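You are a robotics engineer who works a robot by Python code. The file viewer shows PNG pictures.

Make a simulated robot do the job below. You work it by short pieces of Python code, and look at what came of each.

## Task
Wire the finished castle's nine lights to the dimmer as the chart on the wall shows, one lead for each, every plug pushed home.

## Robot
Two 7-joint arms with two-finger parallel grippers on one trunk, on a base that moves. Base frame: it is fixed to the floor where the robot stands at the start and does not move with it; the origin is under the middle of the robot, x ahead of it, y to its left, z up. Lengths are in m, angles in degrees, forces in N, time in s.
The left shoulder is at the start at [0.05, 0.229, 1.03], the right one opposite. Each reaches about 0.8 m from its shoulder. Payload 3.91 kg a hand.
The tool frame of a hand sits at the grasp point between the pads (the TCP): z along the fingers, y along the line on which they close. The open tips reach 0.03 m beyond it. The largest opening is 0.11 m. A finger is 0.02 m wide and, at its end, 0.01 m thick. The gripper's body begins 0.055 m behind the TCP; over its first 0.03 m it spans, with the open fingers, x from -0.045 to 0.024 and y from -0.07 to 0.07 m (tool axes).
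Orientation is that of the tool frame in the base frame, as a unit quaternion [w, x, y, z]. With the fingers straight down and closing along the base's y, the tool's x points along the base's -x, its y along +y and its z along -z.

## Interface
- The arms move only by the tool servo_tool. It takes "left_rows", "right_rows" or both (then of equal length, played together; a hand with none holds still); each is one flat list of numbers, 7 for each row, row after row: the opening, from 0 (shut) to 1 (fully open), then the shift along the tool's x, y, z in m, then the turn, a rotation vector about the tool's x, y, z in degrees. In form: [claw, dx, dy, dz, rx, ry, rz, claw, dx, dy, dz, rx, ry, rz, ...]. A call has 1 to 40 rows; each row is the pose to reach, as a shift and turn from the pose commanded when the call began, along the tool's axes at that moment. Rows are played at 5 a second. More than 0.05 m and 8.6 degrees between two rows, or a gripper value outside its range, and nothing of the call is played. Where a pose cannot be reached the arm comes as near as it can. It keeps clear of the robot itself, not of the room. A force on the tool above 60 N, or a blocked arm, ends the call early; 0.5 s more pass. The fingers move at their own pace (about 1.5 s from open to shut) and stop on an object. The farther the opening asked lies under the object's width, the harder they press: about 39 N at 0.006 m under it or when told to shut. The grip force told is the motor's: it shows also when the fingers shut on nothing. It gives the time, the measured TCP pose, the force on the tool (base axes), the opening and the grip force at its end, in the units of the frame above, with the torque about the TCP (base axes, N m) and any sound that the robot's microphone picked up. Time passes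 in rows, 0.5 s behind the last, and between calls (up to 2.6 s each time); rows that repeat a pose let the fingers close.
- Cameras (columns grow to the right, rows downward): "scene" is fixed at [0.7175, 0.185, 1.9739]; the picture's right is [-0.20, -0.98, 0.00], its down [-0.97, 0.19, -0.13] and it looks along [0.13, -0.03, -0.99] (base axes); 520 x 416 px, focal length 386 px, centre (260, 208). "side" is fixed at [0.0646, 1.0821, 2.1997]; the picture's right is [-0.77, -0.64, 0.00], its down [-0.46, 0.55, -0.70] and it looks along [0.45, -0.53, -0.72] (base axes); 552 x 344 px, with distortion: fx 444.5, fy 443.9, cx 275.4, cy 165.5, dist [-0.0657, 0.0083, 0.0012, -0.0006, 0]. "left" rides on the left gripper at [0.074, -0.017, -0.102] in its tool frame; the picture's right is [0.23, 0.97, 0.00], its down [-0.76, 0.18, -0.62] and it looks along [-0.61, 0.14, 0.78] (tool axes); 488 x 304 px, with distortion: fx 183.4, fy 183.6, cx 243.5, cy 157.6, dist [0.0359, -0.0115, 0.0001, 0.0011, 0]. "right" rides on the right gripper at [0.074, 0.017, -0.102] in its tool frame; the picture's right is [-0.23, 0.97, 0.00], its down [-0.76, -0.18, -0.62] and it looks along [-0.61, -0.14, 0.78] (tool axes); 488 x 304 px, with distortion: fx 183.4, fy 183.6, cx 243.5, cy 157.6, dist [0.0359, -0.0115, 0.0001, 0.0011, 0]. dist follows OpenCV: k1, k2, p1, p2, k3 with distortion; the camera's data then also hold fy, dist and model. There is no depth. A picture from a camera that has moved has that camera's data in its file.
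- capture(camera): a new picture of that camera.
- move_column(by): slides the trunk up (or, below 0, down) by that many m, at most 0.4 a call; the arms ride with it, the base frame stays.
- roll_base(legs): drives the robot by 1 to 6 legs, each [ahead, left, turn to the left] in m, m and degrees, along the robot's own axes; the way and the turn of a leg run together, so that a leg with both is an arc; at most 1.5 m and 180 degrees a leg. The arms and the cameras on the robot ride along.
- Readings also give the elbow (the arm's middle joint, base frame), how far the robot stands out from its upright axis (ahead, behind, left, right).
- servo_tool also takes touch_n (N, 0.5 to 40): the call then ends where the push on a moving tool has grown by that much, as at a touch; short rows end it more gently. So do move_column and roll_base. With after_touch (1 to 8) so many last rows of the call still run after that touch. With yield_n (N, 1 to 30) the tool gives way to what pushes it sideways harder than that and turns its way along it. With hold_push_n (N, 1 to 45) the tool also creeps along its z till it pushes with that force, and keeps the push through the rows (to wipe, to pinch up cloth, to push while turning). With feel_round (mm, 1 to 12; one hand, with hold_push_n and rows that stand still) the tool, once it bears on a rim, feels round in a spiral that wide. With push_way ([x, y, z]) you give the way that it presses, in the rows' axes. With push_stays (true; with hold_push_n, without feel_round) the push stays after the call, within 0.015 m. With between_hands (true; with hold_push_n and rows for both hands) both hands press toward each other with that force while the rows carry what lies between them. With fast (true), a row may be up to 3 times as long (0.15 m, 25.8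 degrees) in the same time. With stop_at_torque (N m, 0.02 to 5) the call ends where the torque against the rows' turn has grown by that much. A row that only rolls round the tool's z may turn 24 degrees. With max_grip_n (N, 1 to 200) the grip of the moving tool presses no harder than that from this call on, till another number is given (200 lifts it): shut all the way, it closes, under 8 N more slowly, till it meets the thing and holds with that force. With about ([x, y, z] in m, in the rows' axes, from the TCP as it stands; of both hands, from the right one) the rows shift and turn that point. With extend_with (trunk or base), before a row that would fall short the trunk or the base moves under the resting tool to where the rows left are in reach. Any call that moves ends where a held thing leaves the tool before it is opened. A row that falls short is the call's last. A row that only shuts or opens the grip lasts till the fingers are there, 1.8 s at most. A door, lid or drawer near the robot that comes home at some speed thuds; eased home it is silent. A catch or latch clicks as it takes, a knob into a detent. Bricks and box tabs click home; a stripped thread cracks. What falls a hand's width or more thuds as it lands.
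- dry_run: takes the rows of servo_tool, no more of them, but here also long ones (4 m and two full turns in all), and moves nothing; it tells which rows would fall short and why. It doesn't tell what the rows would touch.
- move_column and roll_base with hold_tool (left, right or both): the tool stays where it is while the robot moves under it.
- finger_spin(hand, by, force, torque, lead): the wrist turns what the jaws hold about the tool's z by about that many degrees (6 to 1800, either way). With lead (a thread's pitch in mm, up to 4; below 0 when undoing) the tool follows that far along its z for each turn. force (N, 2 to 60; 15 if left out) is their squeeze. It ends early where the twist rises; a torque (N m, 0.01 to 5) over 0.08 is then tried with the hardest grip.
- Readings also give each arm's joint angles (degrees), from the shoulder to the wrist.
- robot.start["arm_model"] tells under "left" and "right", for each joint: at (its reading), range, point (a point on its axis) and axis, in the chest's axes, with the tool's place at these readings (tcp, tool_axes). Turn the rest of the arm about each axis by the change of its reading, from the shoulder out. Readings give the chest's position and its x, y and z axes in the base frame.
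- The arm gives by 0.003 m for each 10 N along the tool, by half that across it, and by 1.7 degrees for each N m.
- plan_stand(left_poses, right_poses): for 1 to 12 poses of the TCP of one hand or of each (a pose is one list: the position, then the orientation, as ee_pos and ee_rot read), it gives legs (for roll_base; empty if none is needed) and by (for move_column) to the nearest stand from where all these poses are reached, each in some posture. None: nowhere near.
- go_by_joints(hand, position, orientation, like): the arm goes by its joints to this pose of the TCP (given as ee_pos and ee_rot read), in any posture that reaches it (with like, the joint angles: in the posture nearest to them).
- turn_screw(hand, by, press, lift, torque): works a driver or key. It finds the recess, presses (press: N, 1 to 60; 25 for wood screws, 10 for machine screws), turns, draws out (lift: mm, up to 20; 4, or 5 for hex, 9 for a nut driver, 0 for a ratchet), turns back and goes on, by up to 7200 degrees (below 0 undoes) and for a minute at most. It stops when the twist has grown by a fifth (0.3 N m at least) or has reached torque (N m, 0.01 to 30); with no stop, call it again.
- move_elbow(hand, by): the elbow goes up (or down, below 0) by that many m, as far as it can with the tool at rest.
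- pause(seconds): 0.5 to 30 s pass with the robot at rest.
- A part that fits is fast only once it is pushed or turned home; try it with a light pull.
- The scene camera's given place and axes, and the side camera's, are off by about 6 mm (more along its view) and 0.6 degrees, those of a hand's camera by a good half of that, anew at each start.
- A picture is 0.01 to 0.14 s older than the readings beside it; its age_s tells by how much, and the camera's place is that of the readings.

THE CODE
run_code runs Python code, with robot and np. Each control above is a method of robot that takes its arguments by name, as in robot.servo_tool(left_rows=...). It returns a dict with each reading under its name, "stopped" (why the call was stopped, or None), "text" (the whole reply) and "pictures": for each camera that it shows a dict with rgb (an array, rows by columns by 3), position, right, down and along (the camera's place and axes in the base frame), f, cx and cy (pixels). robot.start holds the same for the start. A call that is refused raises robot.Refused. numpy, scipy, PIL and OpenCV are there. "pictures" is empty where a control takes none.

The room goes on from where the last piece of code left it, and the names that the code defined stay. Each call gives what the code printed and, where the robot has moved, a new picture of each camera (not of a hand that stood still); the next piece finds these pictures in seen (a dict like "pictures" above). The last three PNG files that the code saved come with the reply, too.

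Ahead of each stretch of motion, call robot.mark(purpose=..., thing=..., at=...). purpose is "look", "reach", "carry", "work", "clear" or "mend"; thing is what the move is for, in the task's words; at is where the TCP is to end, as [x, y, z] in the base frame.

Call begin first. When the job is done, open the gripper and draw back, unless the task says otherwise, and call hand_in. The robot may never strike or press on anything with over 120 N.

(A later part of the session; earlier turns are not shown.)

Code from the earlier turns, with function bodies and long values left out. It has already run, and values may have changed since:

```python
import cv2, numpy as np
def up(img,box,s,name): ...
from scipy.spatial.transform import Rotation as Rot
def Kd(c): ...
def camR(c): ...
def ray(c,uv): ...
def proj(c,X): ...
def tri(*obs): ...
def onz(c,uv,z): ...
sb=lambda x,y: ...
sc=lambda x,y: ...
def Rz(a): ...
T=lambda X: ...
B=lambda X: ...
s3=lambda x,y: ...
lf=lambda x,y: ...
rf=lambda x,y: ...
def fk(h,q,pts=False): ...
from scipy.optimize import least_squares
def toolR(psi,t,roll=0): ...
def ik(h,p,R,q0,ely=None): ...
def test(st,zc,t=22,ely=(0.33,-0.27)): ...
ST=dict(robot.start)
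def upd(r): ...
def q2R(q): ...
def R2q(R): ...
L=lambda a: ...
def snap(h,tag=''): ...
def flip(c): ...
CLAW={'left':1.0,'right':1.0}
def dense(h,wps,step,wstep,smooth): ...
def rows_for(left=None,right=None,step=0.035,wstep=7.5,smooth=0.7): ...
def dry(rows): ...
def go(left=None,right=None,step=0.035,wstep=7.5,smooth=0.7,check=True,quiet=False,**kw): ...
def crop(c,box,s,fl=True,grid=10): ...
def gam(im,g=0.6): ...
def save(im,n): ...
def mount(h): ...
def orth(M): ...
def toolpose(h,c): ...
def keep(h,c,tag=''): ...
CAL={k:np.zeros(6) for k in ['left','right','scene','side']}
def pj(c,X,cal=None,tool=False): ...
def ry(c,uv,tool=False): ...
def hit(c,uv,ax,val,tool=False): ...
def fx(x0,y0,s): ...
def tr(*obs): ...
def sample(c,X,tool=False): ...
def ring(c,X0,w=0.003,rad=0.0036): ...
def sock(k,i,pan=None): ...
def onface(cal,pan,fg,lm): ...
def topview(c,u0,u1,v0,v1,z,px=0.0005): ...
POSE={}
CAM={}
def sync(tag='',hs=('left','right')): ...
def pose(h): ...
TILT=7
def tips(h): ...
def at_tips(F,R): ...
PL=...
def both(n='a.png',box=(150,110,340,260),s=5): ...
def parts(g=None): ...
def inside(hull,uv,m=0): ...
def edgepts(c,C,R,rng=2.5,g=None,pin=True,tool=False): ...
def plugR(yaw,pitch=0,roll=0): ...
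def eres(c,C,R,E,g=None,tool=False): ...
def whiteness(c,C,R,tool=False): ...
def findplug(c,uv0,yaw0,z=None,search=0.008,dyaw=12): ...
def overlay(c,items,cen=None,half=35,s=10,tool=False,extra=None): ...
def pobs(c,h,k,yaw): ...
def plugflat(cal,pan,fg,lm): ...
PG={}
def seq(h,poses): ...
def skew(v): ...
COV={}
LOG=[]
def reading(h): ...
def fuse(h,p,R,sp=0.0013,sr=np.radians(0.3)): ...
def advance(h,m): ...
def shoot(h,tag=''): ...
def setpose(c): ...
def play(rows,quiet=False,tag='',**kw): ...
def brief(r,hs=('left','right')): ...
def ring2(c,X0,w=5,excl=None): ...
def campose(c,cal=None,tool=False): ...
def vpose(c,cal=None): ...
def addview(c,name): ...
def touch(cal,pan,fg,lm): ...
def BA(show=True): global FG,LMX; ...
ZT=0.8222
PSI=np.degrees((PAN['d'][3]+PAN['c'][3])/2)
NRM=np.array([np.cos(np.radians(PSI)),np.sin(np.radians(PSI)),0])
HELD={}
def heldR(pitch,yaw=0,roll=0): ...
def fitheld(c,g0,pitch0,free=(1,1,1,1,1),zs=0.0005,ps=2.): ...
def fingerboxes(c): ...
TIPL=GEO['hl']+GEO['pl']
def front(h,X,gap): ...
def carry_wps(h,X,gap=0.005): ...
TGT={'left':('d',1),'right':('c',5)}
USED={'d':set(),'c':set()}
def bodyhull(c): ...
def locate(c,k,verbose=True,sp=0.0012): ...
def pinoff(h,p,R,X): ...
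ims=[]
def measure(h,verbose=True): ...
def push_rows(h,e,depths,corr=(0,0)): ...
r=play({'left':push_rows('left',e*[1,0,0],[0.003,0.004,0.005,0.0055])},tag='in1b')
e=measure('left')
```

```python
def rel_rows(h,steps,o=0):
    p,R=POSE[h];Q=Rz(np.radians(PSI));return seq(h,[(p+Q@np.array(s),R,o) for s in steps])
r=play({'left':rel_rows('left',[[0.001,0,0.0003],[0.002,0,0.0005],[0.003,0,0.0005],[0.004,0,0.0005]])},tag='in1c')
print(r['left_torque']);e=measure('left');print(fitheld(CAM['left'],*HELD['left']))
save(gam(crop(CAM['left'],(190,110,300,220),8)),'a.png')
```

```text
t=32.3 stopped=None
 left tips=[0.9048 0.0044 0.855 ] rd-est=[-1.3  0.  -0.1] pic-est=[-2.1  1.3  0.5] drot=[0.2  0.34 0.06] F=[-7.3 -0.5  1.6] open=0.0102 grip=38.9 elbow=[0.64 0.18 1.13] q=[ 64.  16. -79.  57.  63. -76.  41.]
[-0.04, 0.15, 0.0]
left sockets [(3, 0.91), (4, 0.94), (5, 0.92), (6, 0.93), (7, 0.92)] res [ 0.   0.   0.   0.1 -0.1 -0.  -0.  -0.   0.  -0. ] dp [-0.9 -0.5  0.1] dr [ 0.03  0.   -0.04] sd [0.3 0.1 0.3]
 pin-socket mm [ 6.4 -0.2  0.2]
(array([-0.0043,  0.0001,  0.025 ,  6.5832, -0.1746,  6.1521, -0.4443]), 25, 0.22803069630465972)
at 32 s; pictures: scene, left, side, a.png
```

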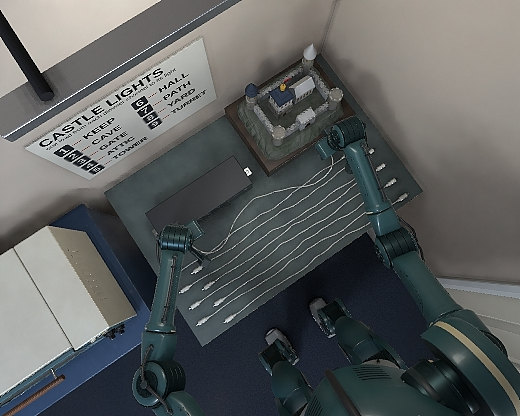

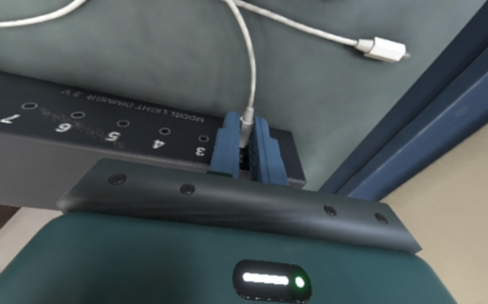

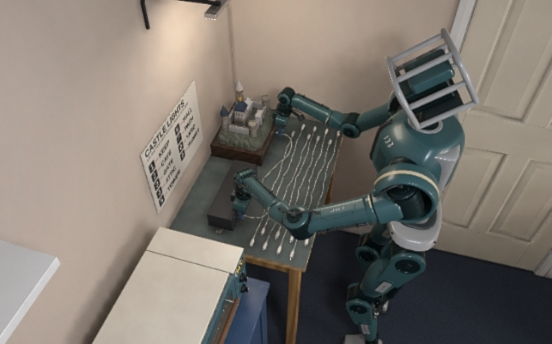

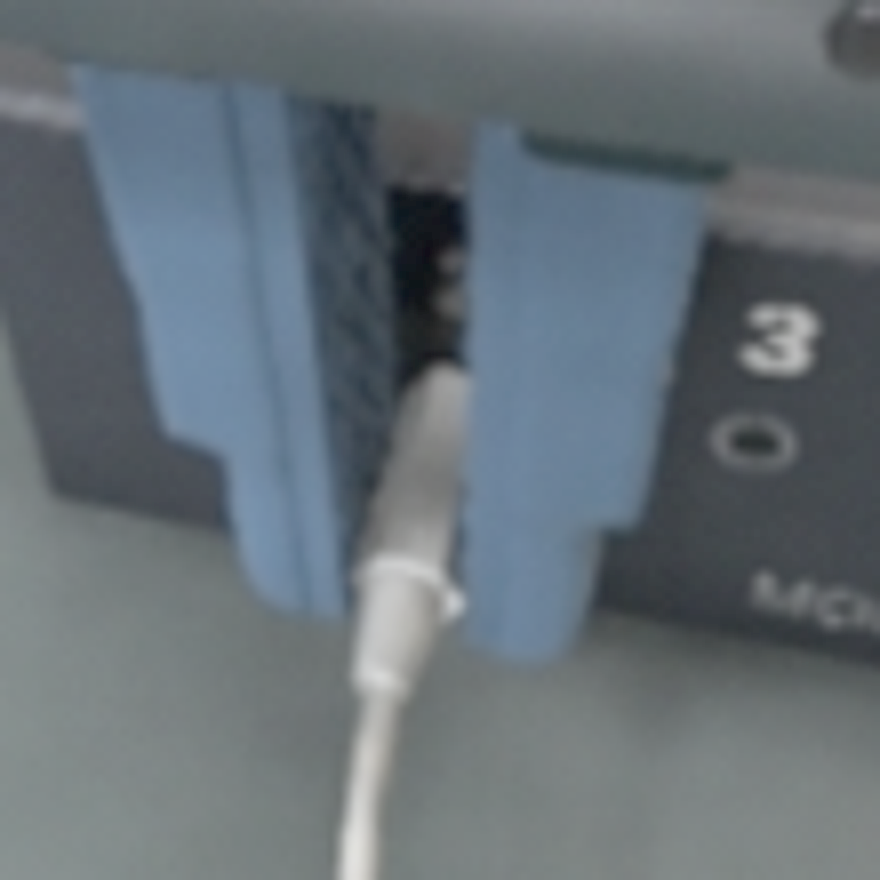

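```python
r=play({'left':rel_rows('left',[[0.0015,0,0.0001],[0.003,0,0.0002],[0.0045,0,0.0003],[0.006,0,0.0003]])},tag='in1d')
print(r['text']);e=measure('left');print(fitheld(CAM['left'],*HELD['left']))
save(gam(crop(CAM['left'],(190,110,300,220),8)),'a.png')
```

```text
t=33.2 stopped=None
 left tips=[0.91   0.0043 0.8552] rd-est=[-3.9 -0.5 -0.4] pic-est=[-4.7 -0.5  0.5] drot=[0.11 0.58 0.08] F=[-13.4  -0.8   2.5] open=0.0102 grip=39.1 elbow=[0.65 0.17 1.13] q=[ 65.  15. -78.  55.  63. -76.  40.]
 {'heard': 'snap'}
clock: 33.2
left_ee_pos: [0.8258, 0.3648, 0.8846]
left_ee_rot: [0.048, -0.203, 0.978, 0.013]
left_ft_force: [-12.0, -6.1, 2.5]
left_torque: [-0.14, 0.33, -0.01]
left_opening: 0.0102
left_finger_force: 39.1
left_joint angles: [64.8, 15.1, -78.4, 54.6, 63.4, -75.7, 40.1]
left_elbow: [0.5226, 0.4185, 1.1343]
right_ee_pos: [1.0022, -0.0855, 0.8882]
right_ee_rot: [0.06, -0.201, 0.978, 0.011]
right_ft_force: [0.2, 0.3, 0.1]
right_torque: [-0.04, -0.01, 0.03]
right_opening: 0.0105
right_finger_force: 39.2
right_joint angles: [38.8, 13.1, 5.4, 60.9, 8.0, -94.2, -11.0]
right_elbow: [0.6901, -0.1553, 1.0368]
left joints allow a turn about the tool's z of: [210.0, -140.0]
trunk travel left (down, up): [-0.48, 0.023]
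robot x, y, heading: [0.3366, 0.0234, 23.1]
stands out: [0.623, 0.295, 0.36, 0.418]
chest position: [0.3346, 0.0202, 1.26]
chest axes: [[0.9181, 0.3964, 0.0017], [-0.3964, 0.9181, 0.0], [-0.0016, -0.0007, 1.0]]
heard: snap
left sockets [(3, 0.9), (4, 0.76)] res [ 0.1 -0.1 -0.1  0.1] dp [-3.1 -0.5 -0.4] dr [-0.02  0.01  0.  ] sd [0.6 0.2 0.7]
 pin-socket mm [ 9.4 -0.2 -0.3]
(array([-0.0042,  0.0002,  0.025 ,  6.042 , -0.0041,  4.6235, -0.4493]), 23, 0.25571991153794044)
at 33 s; pictures: scene, side, a.png
```

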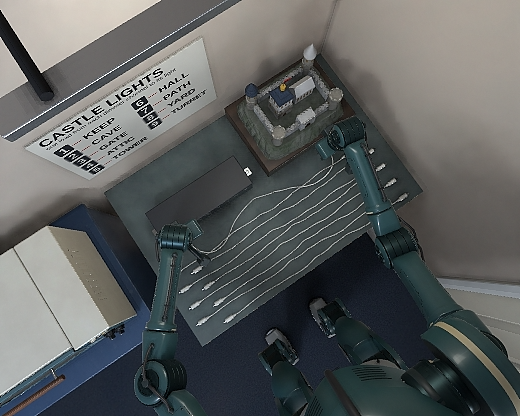

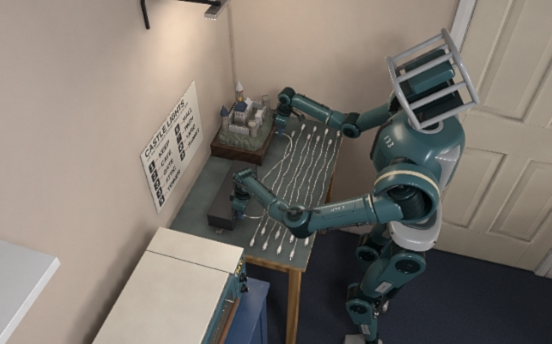

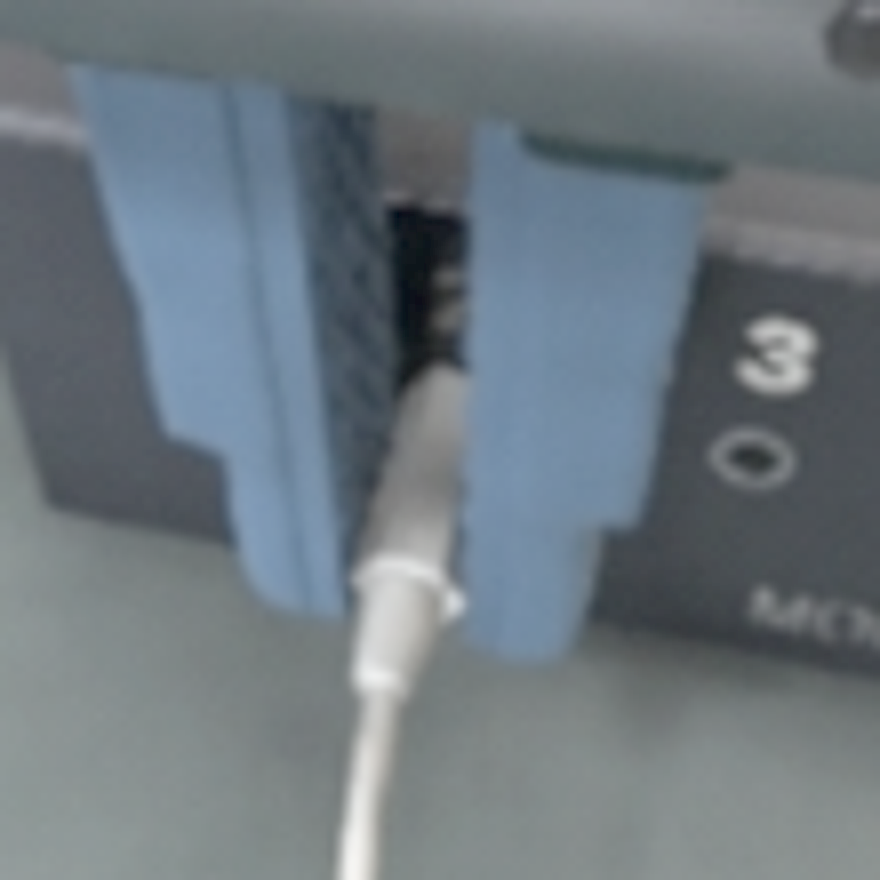

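```python
POSE['left']=(POSE['left'][0]+[0.0015,0,0],POSE['left'][1])
def play(rows,quiet=False,tag='',**kw):
    r=upd(robot.servo_tool(**{h+'_rows':L(np.array(M).ravel()) for h,M in rows.items()},**kw))
    import re
    for h in ['left','right']:
        c=shoot(h,tag)
        if h not in rows:setpose(c);continue
        M=np.array(rows[h]);m=M[-1]
        if r['stopped']:
            k=re.search(r'row (\d+)',str(r['stopped']));k=int(k.group(1))-1 if k else len(M)-1;k=min(k,len(M)-1);m=M[k]
            prev=M[max(k-2,0)] if k>=2 else np.zeros(7);dirn=POSE[h][1]@(m[1:4]-prev[1:4]);dirn/=max(np.linalg.norm(dirn),1e-9)
        advance(h,m);CLAW[h]=float(m[0])
        if any(k in kw for k in('hold_push_n','yield_n','feel_round')):COV[h][:3,:3]+=np.eye(3)*0.004**2
        elif r['stopped']:COV[h][:3,:3]+=np.outer(dirn,dirn)*0.004**2
        F=T(ST[h+'_ft_force']);Fm=max(np.linalg.norm(ST[k+'_ft_force']) for k in['left','right'])
        comp=-F*[0.0004,0.0002,0.0002] if np.linalg.norm(F)>2.5 else 0*F
        ex=0.0003*Fm if Fm>2.5 else 0;sr=np.radians(0.3+(0.1*Fm if Fm>2.5 else 0))
        fuse(h,c['pr']+comp,c['Rr'],0.0013+ex,sr);fuse(h,c['pp']+comp,c['Rp'],0.0016+ex,sr);setpose(c)
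        if Fm>2.5:c['p']=c['p']-comp
        LOG.append((tag,h,c['p'],c['pr']-c['p'],c['pp']-c['p'],Rot.from_matrix(c['Rr']@c['Rc'].T).as_rotvec(degrees=True),F))
    if not quiet:brief(r,list(rows))
    return r
robot.mark(purpose="clear",thing="plug in dimmer 2",at=L(B(POSE['left'][0]-NRM*0.0055)))
M=rel_rows('left',[[-0.003,0,0],[-0.0055,0,0],[-0.0055,0,0]]);M[2,0]=0.018/0.11
r=play({'left':M},tag='rel1');USED['d'].add(1);e=measure('left')
e=measure('right')
robot.mark(purpose="work",thing="plug into CAVE",at=L(B(front('right',sock('c',5),-0.009)[0])))
dep=[-0.003,-0.001,0.001,0.003,0.0055,0.008,0.0105,0.013,0.015]
M=push_rows('right',e,dep)
r=play({'right':M},tag='in1r',touch_n=20);print(r['right_torque']);e=measure('right');print(fitheld(CAM['right'],*HELD['right']))
both(box=(190,100,300,220),s=8)
```

```text
t=34.0 stopped=None
 left tips=[0.9061 0.0045 0.8552] rd-est=[-0.2  1.3  0. ] pic-est=[1.5 0.6 0.3] drot=[-0.03 -0.07  0.05] F=[-0.4 -0.6 -0.2] open=0.0184 grip=0.0 elbow=[0.64 0.18 1.13] q=[ 65.  16. -78.  56.  63. -75.  41.]
left sockets [(3, 0.92), (4, 0.94), (5, 0.92), (6, 0.94), (7, 0.93)] res [-0.   0.   0.   0.1 -0.  -0.  -0.1  0.   0.1 -0.1] dp [ 1.8 -0.1  0.4] dr [ 0.07 -0.01 -0.05] sd [0.3 0.1 0.3]
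 pin-socket mm [10.7  0.3  0.9]
right sockets [(1, 0.91), (2, 0.92), (3, 0.93), (4, 0.93), (5, 0.95), (8, 0.95), (9, 0.93)] res [-0.  -0.1  0.1  0.1 -0.  -0.  -0.   0.1  0.  -0.  -0.   0.   0.  -0. ] dp [0.  0.1 1. ] dr [ 0.04 -0.    0.  ] sd [0.1 0.1 0.1]
 pin-socket mm [-4.9  0.2  0.9]
t=36.2 stopped=None
 right tips=[ 0.9092 -0.48    0.8557] rd-est=[ 0.7 -1.5  2. ] pic-est=[-0.1  0.5  0.5] drot=[-0.03  0.7   0.14] F=[-13.9   1.2   1.8] open=0.0105 grip=39.4 elbow=[ 0.59 -0.42  1.05] q=[ 44.  13.   4.  53.   7. -92. -11.]
 {'heard': 'snap'}
[-0.06, 0.22, 0.05]
right sockets [(2, 0.92), (3, 0.89), (4, 0.94), (5, 0.95), (8, 0.95), (9, 0.91)] res [ 0.   0.  -0.  -0.  -0.  -0.   0.   0.1  0.  -0.1 -0.1  0.1] dp [ 0.2 -0.1  1.2] dr [ 0.02 -0.   -0.03] sd [0.1 0.1 0.1]
 pin-socket mm [9.3 0.1 0.3]
(array([ -0.0044,  -0.0002,   0.0265,   6.8266,  -1.0578, -15.9742,  -0.4339]), 29, 0.1714003702236072)
at 36 s; pictures: scene, right, left, side, a.png
```

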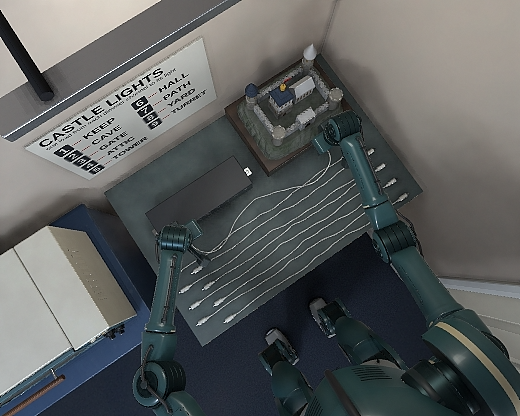

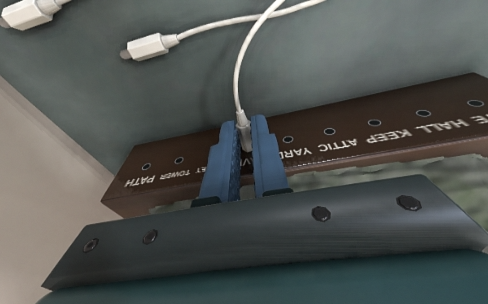

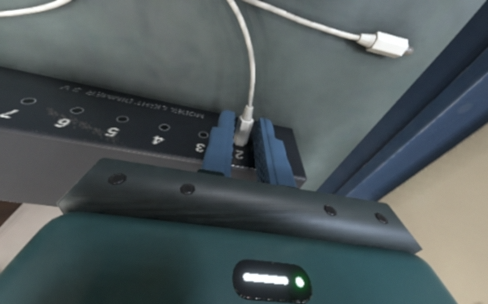

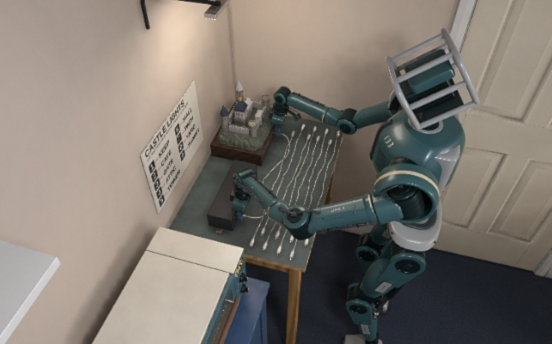

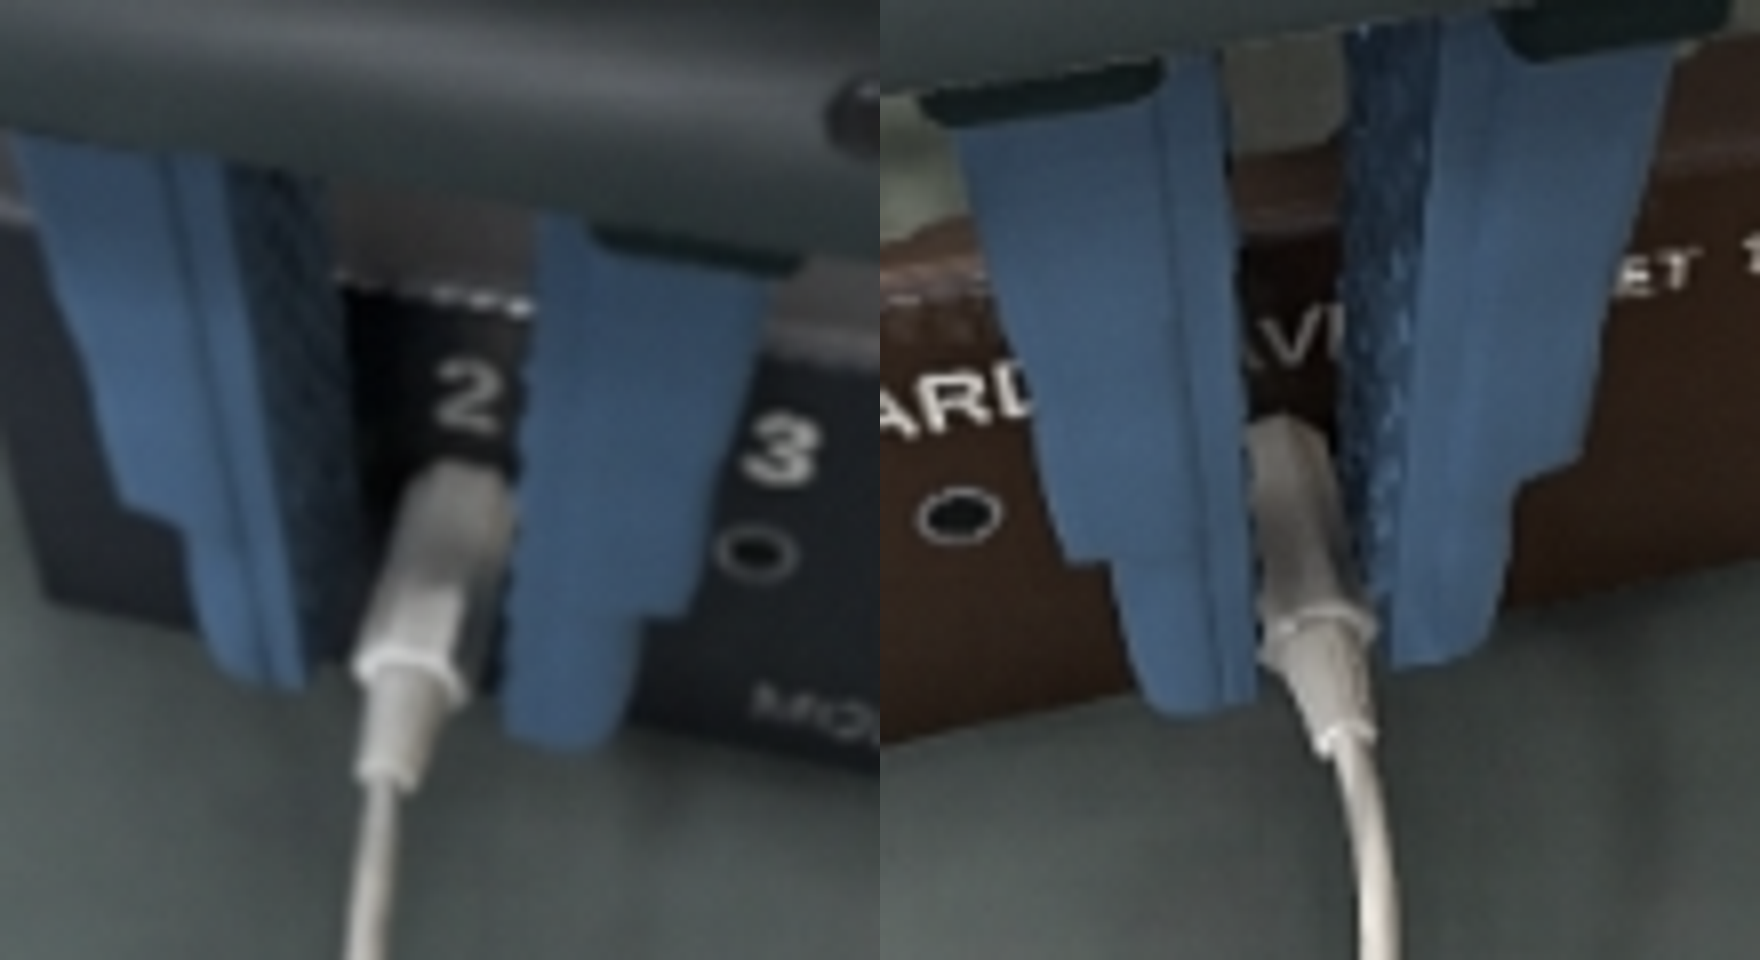

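```python
USED['c'].add(5)
def hover_pose(h,g,yaw=None,dz=0.024):
    yaw=(90 if h=='left' else -90) if yaw is None else yaw
    R=toolR(yaw,TILT);d=np.array([np.cos(np.radians(yaw)),np.sin(np.radians(yaw)),0])
    return at_tips(np.array([g[0],g[1],ZT+dz])-0.004*d,R),R
def leave_wps(h,g,yaw=None,zc=0.012):
    sgn=1 if h=='left' else -1;p0,R0=POSE[h];pf,Rf=hover_pose(h,g,yaw)
    w1=p0+[-0.003,0,0.022];w2=p0+[-0.025,sgn*0.008,0.03];w3=pf+[0,0,0.032]
    if np.linalg.norm((w3-w2)[:2])<0.05:w2[2]=w3[2]=max(w2[2],w3[2])
    return [(w1,R0,None,0.014),(w2,toolR(sgn*18,TILT),0.024),(w3,Rf if True else None,0.024),(pf,Rf,0.024,0.016)]
def release(h):
    M=rel_rows(h,[[-0.003,0,0],[-0.0057,0,0],[-0.0057,0,0]]);M[2,0]=0.018/0.11;return M
robot.mark(purpose="clear",thing="plug in CAVE",at=L(B(POSE['right'][0]-NRM*0.0057)))
r=play({'right':release('right')},tag='rel1r')
PL['left'][1]=np.array([0.8355,0.0935]);PL['right'][1]=np.array([0.841,-0.532])
robot.mark(purpose="reach",thing="both plugs of the second lead",at=L(B(hover_pose('left',PL['left'][1])[0])))
r=go(left=leave_wps('left',PL['left'][1]),right=leave_wps('right',PL['right'][1]),tag='hover2')
def scene(n='b.png'):
    c=dict(robot.capture(camera='scene')['pictures']['scene']);c['h']='scene';save(topview(c,0.6,0.95,-0.68,0.17,ZT+0.004),n);return c
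SC=scene()
def look_plugs(k,yaws={}):
    ims=[]
    for h in ['left','right']:
        c=CAM[h];C,y,q=findplug(c,PL[h][k],np.radians(yaws.get(h,90 if h=='left' else -90)));PG[h]=(C,y);print(h,'plug',C,round(np.degrees(y),1),q)
        ims.append(overlay(c,[(C,plugR(y))],half=60,s=6))
    save(np.hstack(ims),'a.png')
look_plugs(1)
```

```text
t=37.1 stopped=None
 right tips=[ 0.9035 -0.48    0.8561] rd-est=[ 0.5 -1.3  1.8] pic-est=[-0.1  1.5  0.5] drot=[-0.05  0.03  0.11] F=[-0.5 -1.3 -0.3] open=0.0184 grip=0.1 elbow=[ 0.58 -0.42  1.05] q=[ 42.  13.   5.  55.   8. -92. -11.]
t=41.1 stopped=None
 left tips=[0.8356 0.0895 0.846 ] rd-est=[-0.2 -0.2 -1.3] pic-est=[0.5 0.8 0.3] drot=[ 0.05 -0.19 -0.07] F=[ 0.2  0.1 -0.4] open=0.0237 grip=0.1 elbow=[0.6  0.25 1.1 ] q=[ 54.  29. -68.  75.  54. -89. 132.]
 right tips=[ 0.841  -0.5281  0.8462] rd-est=[ 0.1 -0.3  0.2] pic-est=[-0.5  0.3 -0.8] drot=[-0.19 -0.01  0.09] F=[0.3 0.4 0. ] open=0.0233 grip=0.0 elbow=[ 0.57 -0.38  1.03] q=[ 37.   5.  24.  65. -17. -98.  64.]
left plug [0.8344 0.0931 0.8274] 90.7 (81, 0.24, np.float64(-0.03))
right plug [ 0.842  -0.5336  0.8274] -89.5 (78, 0.28, np.float64(-0.09))
at 41 s; pictures: scene, right, left, side, b.png, a.png
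```

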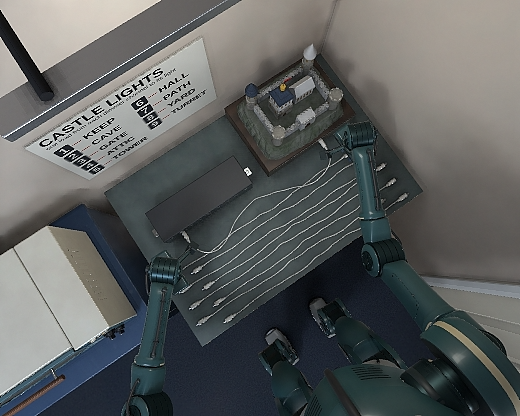

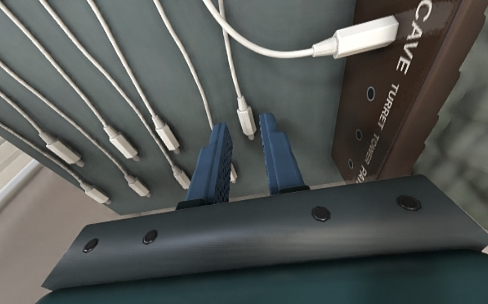

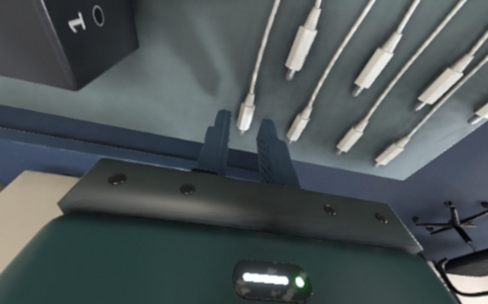

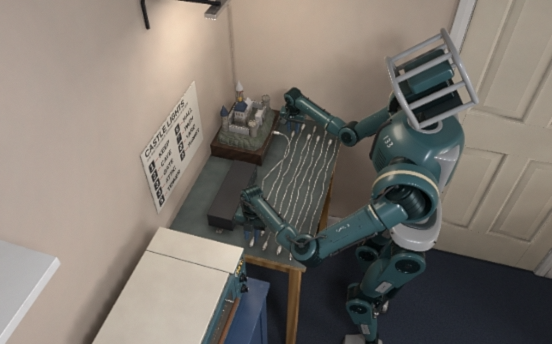

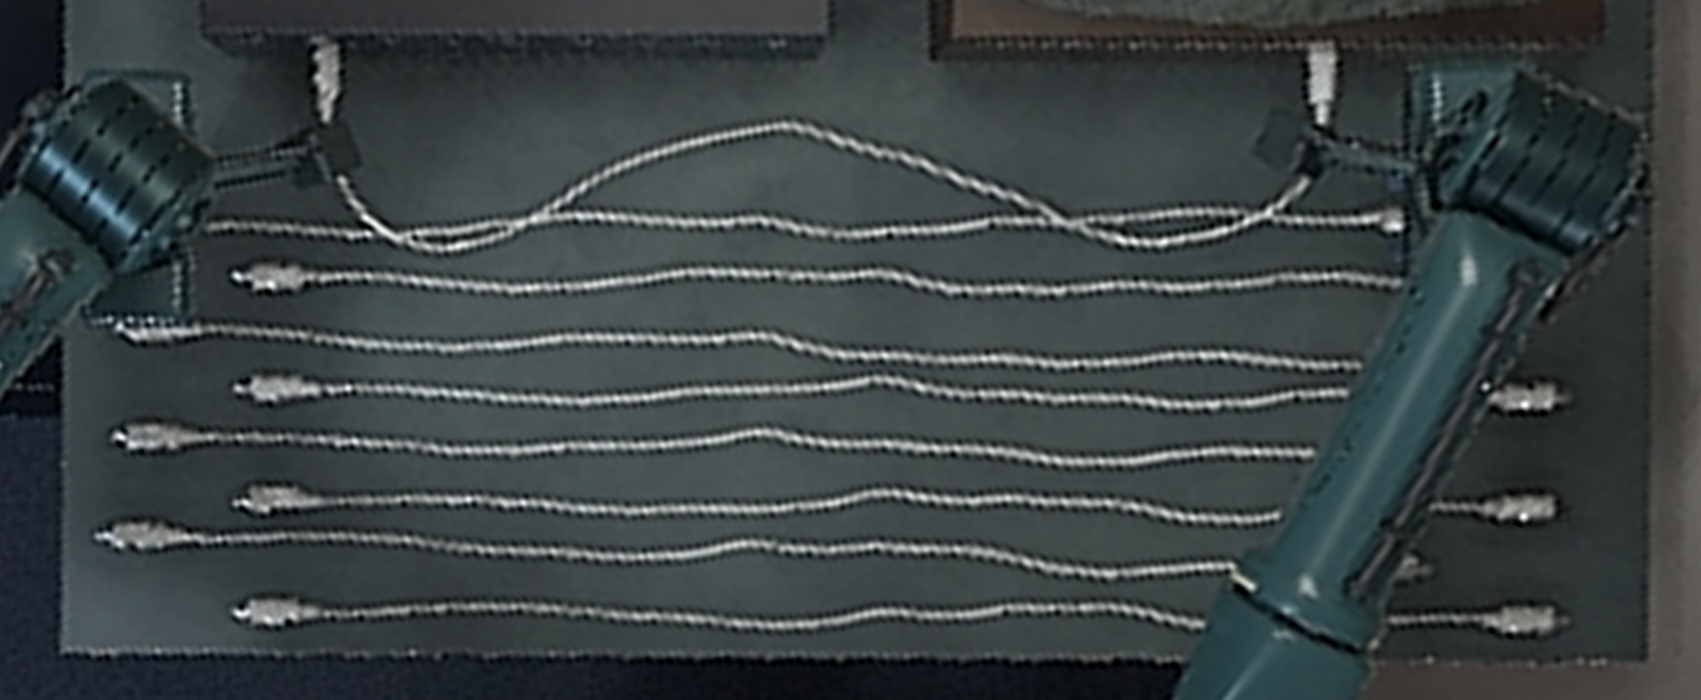

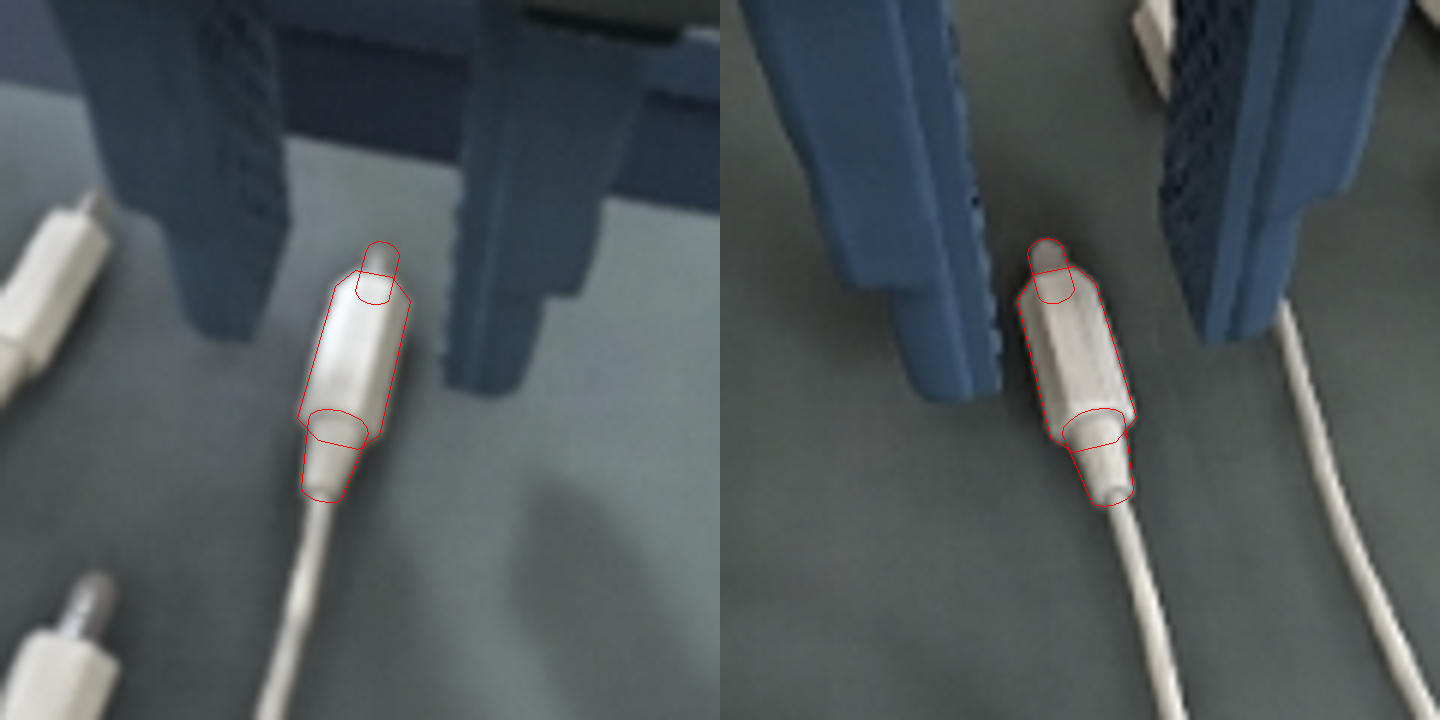

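```python
ZTIP={'left':0.8215,'right':0.8213};GZ={'left':0.0250,'right':0.0253}
def grasp(tag,du={},op={},hs=('left','right')):
    rows={}
    for h in hs:
        C,y=PG[h];R=toolR(np.degrees(y),TILT);d=np.array([np.cos(y),np.sin(y),0]);F=C-0.0037*d+[du.get(h,0),0,0]
        z0=tips(h)[2];z1=ZTIP[h];o=op.get(h,0.024)
        ps=[(at_tips([F[0],F[1],z0+(z1-z0)*s],R),R,o) for s in(0.15,0.42,0.7,0.9,1,1)]
        rows[h]=seq(h,ps+[(ps[-1][0],R,0)])
    r=play(rows,tag=tag);ims=[]
    for h in hs:
        x,n,e=fitheld(CAM[h],np.array([-0.0043,0,GZ[h]]),TILT-0.3,zs=0.0002);print(' held',h,x,n,round(e,2))
        HELD[h]=(np.array([x[0],0,GZ[h]]),TILT-0.3);ims.append(overlay(CAM[h],[(HELD[h][0],heldR(HELD[h][1]))],tool=True,half=30,s=10))
    save(gam(np.hstack(ims)),'a.png')
robot.mark(purpose="reach",thing="both plugs of the second lead",at=L(B(at_tips([PG['left'][0][0],PG['left'][0][1]-0.0037,0.8215],toolR(90,TILT)))))
grasp('shut2')
```

```text
t=43.0 stopped=None
 left tips=[0.8346 0.0894 0.8215] rd-est=[ 0.9 -0.1  0.1] pic-est=[0.3 0.2 0.5] drot=[ 0.06 -0.2  -0.03] F=[-0.9  1.   2.1] open=0.0103 grip=39.0 elbow=[0.6  0.24 1.1 ] q=[ 53.  28. -69.  71.  53. -86. 132.]
 right tips=[ 0.842  -0.5298  0.8214] rd-est=[-0.1  0.1  0.5] pic-est=[ 0.3  1.8 -0.2] drot=[-0.16 -0.05  0.01] F=[0.2 0.5 0.8] open=0.0105 grip=39.2 elbow=[ 0.56 -0.38  1.02] q=[ 37.   6.  24.  60. -16. -93.  65.]
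 {'left_mean force': [-1.03, -0.27, 1.54], 'right_mean force': [-0.07, 0.12, 0.02]}
 held left [-0.0054  0.0002  0.025   7.2458  0.0997 -2.5172 -0.3157] 27 0.18
 held right [-0.0046 -0.0001  0.0253  7.0077  0.0613  0.3338 -0.5265] 28 0.22
at 43 s; pictures: scene, right, left, side, a.png
```

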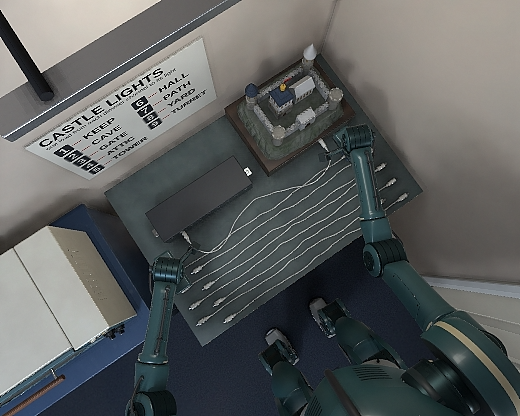

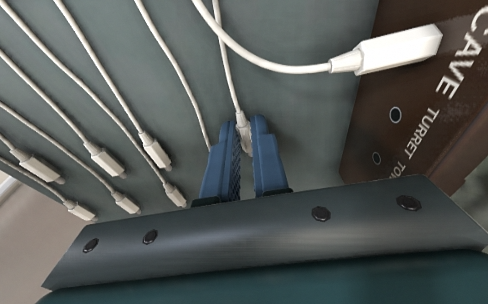

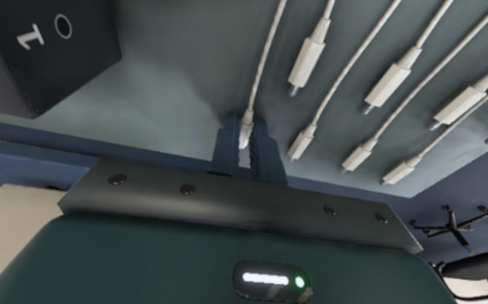

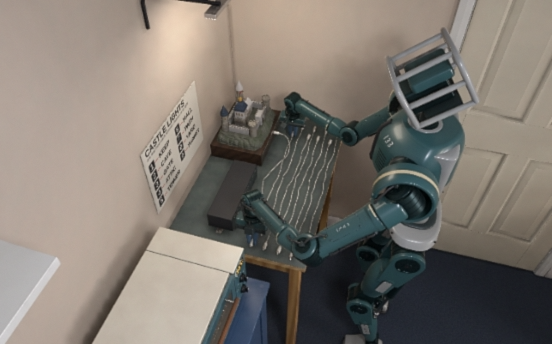

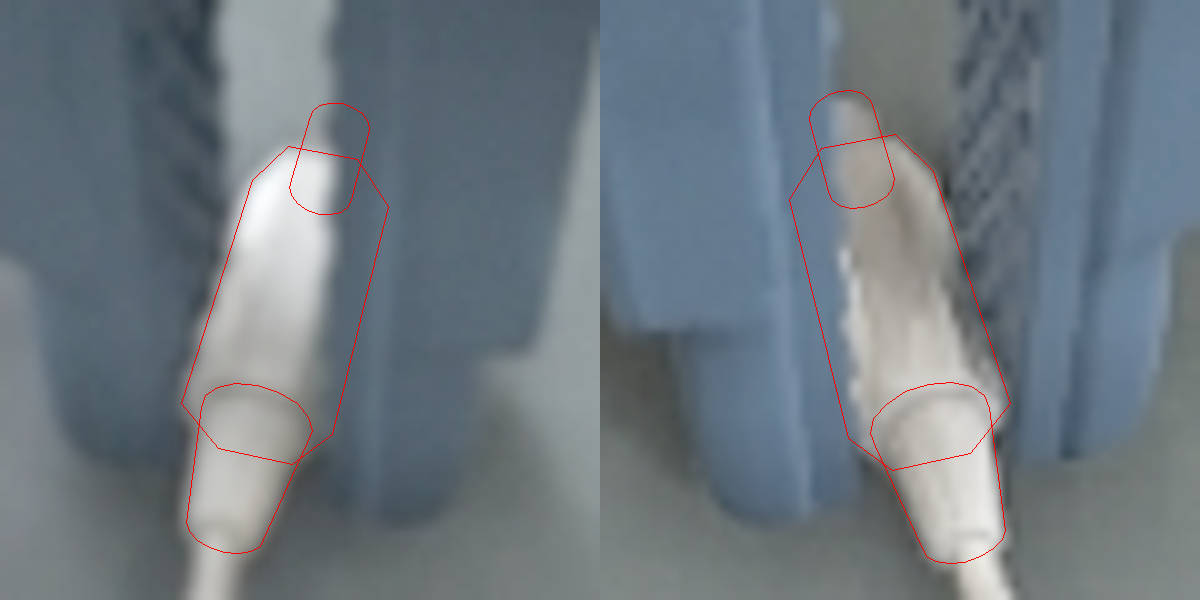

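```python
BIAS={'left':np.array([-0.0015,0.0002,0.0002]),'right':np.array([0,0,-0.0008])}
def carry_wps(h,X,back=0.0,gap=0.005,zc=0.024):
    sgn=1 if h=='left' else -1;p0,R0=POSE[h];pf,Rf=front(h,X,gap);pf=pf+BIAS[h];pt=HELD[h][1]
    w1=p0+[-back,-sgn*0.004,0.02]
    w3=pf-NRM*0.018+[0,0,zc*0.6]
    w2=w1+(w3-w1)*[0.25,0.3,0];w2[0]=min(w2[0],0.855);w2[2]=pf[2]+zc
    w2b=w1+(w3-w1)*[0.7,0.8,0];w2b[0]=min(w2b[0],0.862);w2b[2]=pf[2]+zc
    return [(w1,R0,0,0.018),(w2,toolR(sgn*62,pt)),(w2b,toolR(sgn*18,pt)),(w3,Rf),(pf-NRM*0.005,Rf,0,0.014),(pf,Rf,0,0.008)]
def show_front(n='a.png'):
    ims=[]
    for h in ['left','right']:
        c=CAM[h];k,i=TGT[h]
        x,m,e=fitheld(c,*HELD[h],zs=0.0002);print(' held',h,x,m,round(e,2))
        p,R,_=locate(c,k);e,d=pinoff(h,p,R,sock(k,i));print(' pin-socket mm',np.round(e*1000,1));OFF[h]=e
        a=np.radians(np.arange(0,360,15));rg=[pj(c,(np.array([sock(k,j)+[0,0.0036*np.cos(b),0.0036*np.sin(b)] for b in a])-p)@R,tool=True) for j in range(9)]
        ims.append(overlay(c,[(HELD[h][0],heldR(HELD[h][1]))],tool=True,half=55,s=7,extra=rg,cen=pj(c,HELD[h][0]+[-0.008,0,0],tool=True)[0]))
    save(gam(np.hstack(ims)),n)
OFF={}
def carry(di,ci,names,back=(0,0),tag='',zc=0.024):
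    global TGT
    TGT={'left':('d',di-1),'right':('c',ci-1)}
    robot.mark(purpose="carry",thing=names,at=L(B(front('left',sock('d',di-1),0.005)[0])))
    r=go(left=carry_wps('left',sock('d',di-1),back[0],zc=zc),right=carry_wps('right',sock('c',ci-1),back[1],zc=zc),tag=tag)
    show_front();return r
r=carry(5,8,"plugs of the second lead to dimmer 5 and TOWER",back=(0.035,0.025),tag='front2');SC=scene()
```

```text
t=47.0 stopped=None
 left tips=[ 0.8892 -0.0889  0.8547] rd-est=[ 0.3  0.7 -0.9] pic-est=[0.2 0.5 0.7] drot=[-0.01  0.02  0.24] F=[-0.7 -0.   0.4] open=0.0103 grip=38.7 elbow=[0.65 0.11 1.13] q=[ 65.   4. -80.  51.  61. -75.  48.]
 right tips=[ 0.8888 -0.542   0.8548] rd-est=[-0.3 -0.7  0.8] pic-est=[-0.1  0.5 -0.1] drot=[-0.05 -0.16 -0.15] F=[ 1.2  0.3 -1.1] open=0.0104 grip=39.0 elbow=[ 0.58 -0.45  1.06] q=[ 42.  19.   7.  52.  11. -90. -17.]
 held left [-0.0052  0.0001  0.025   6.9533  0.1836  1.2823 -0.4157] 26 0.18
left sockets [(1, 0.85), (3, 0.89), (6, 0.9), (7, 0.92), (8, 0.94), (9, 0.92)] res [ 0.   0.   0.   0.  -0.1 -0.1 -0.   0.1  0.1 -0.1  0.   0. ] dp [ 0.4 -0.3  0.5] dr [ 0.06 -0.   -0.01] sd [0.1 0.2 0.1]
 pin-socket mm [-6.   0.2  0.6]
 held right [-0.0043 -0.0001  0.0253  6.6511 -0.3844 -2.48   -0.4113] 29 0.23
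right sockets [(3, 0.93), (4, 0.94), (5, 0.95), (7, 0.94)] res [ 0.  -0.  -0.  -0.1  0.   0.1  0.   0.1] dp [-0.1 -0.1  0.4] dr [-0.03 -0.    0.05] sd [0.3 0.2 0.3]
 pin-socket mm [-5.1 -0.2 -0.2]
at 51 s; pictures: scene, right, left, side, a.png, b.png
```

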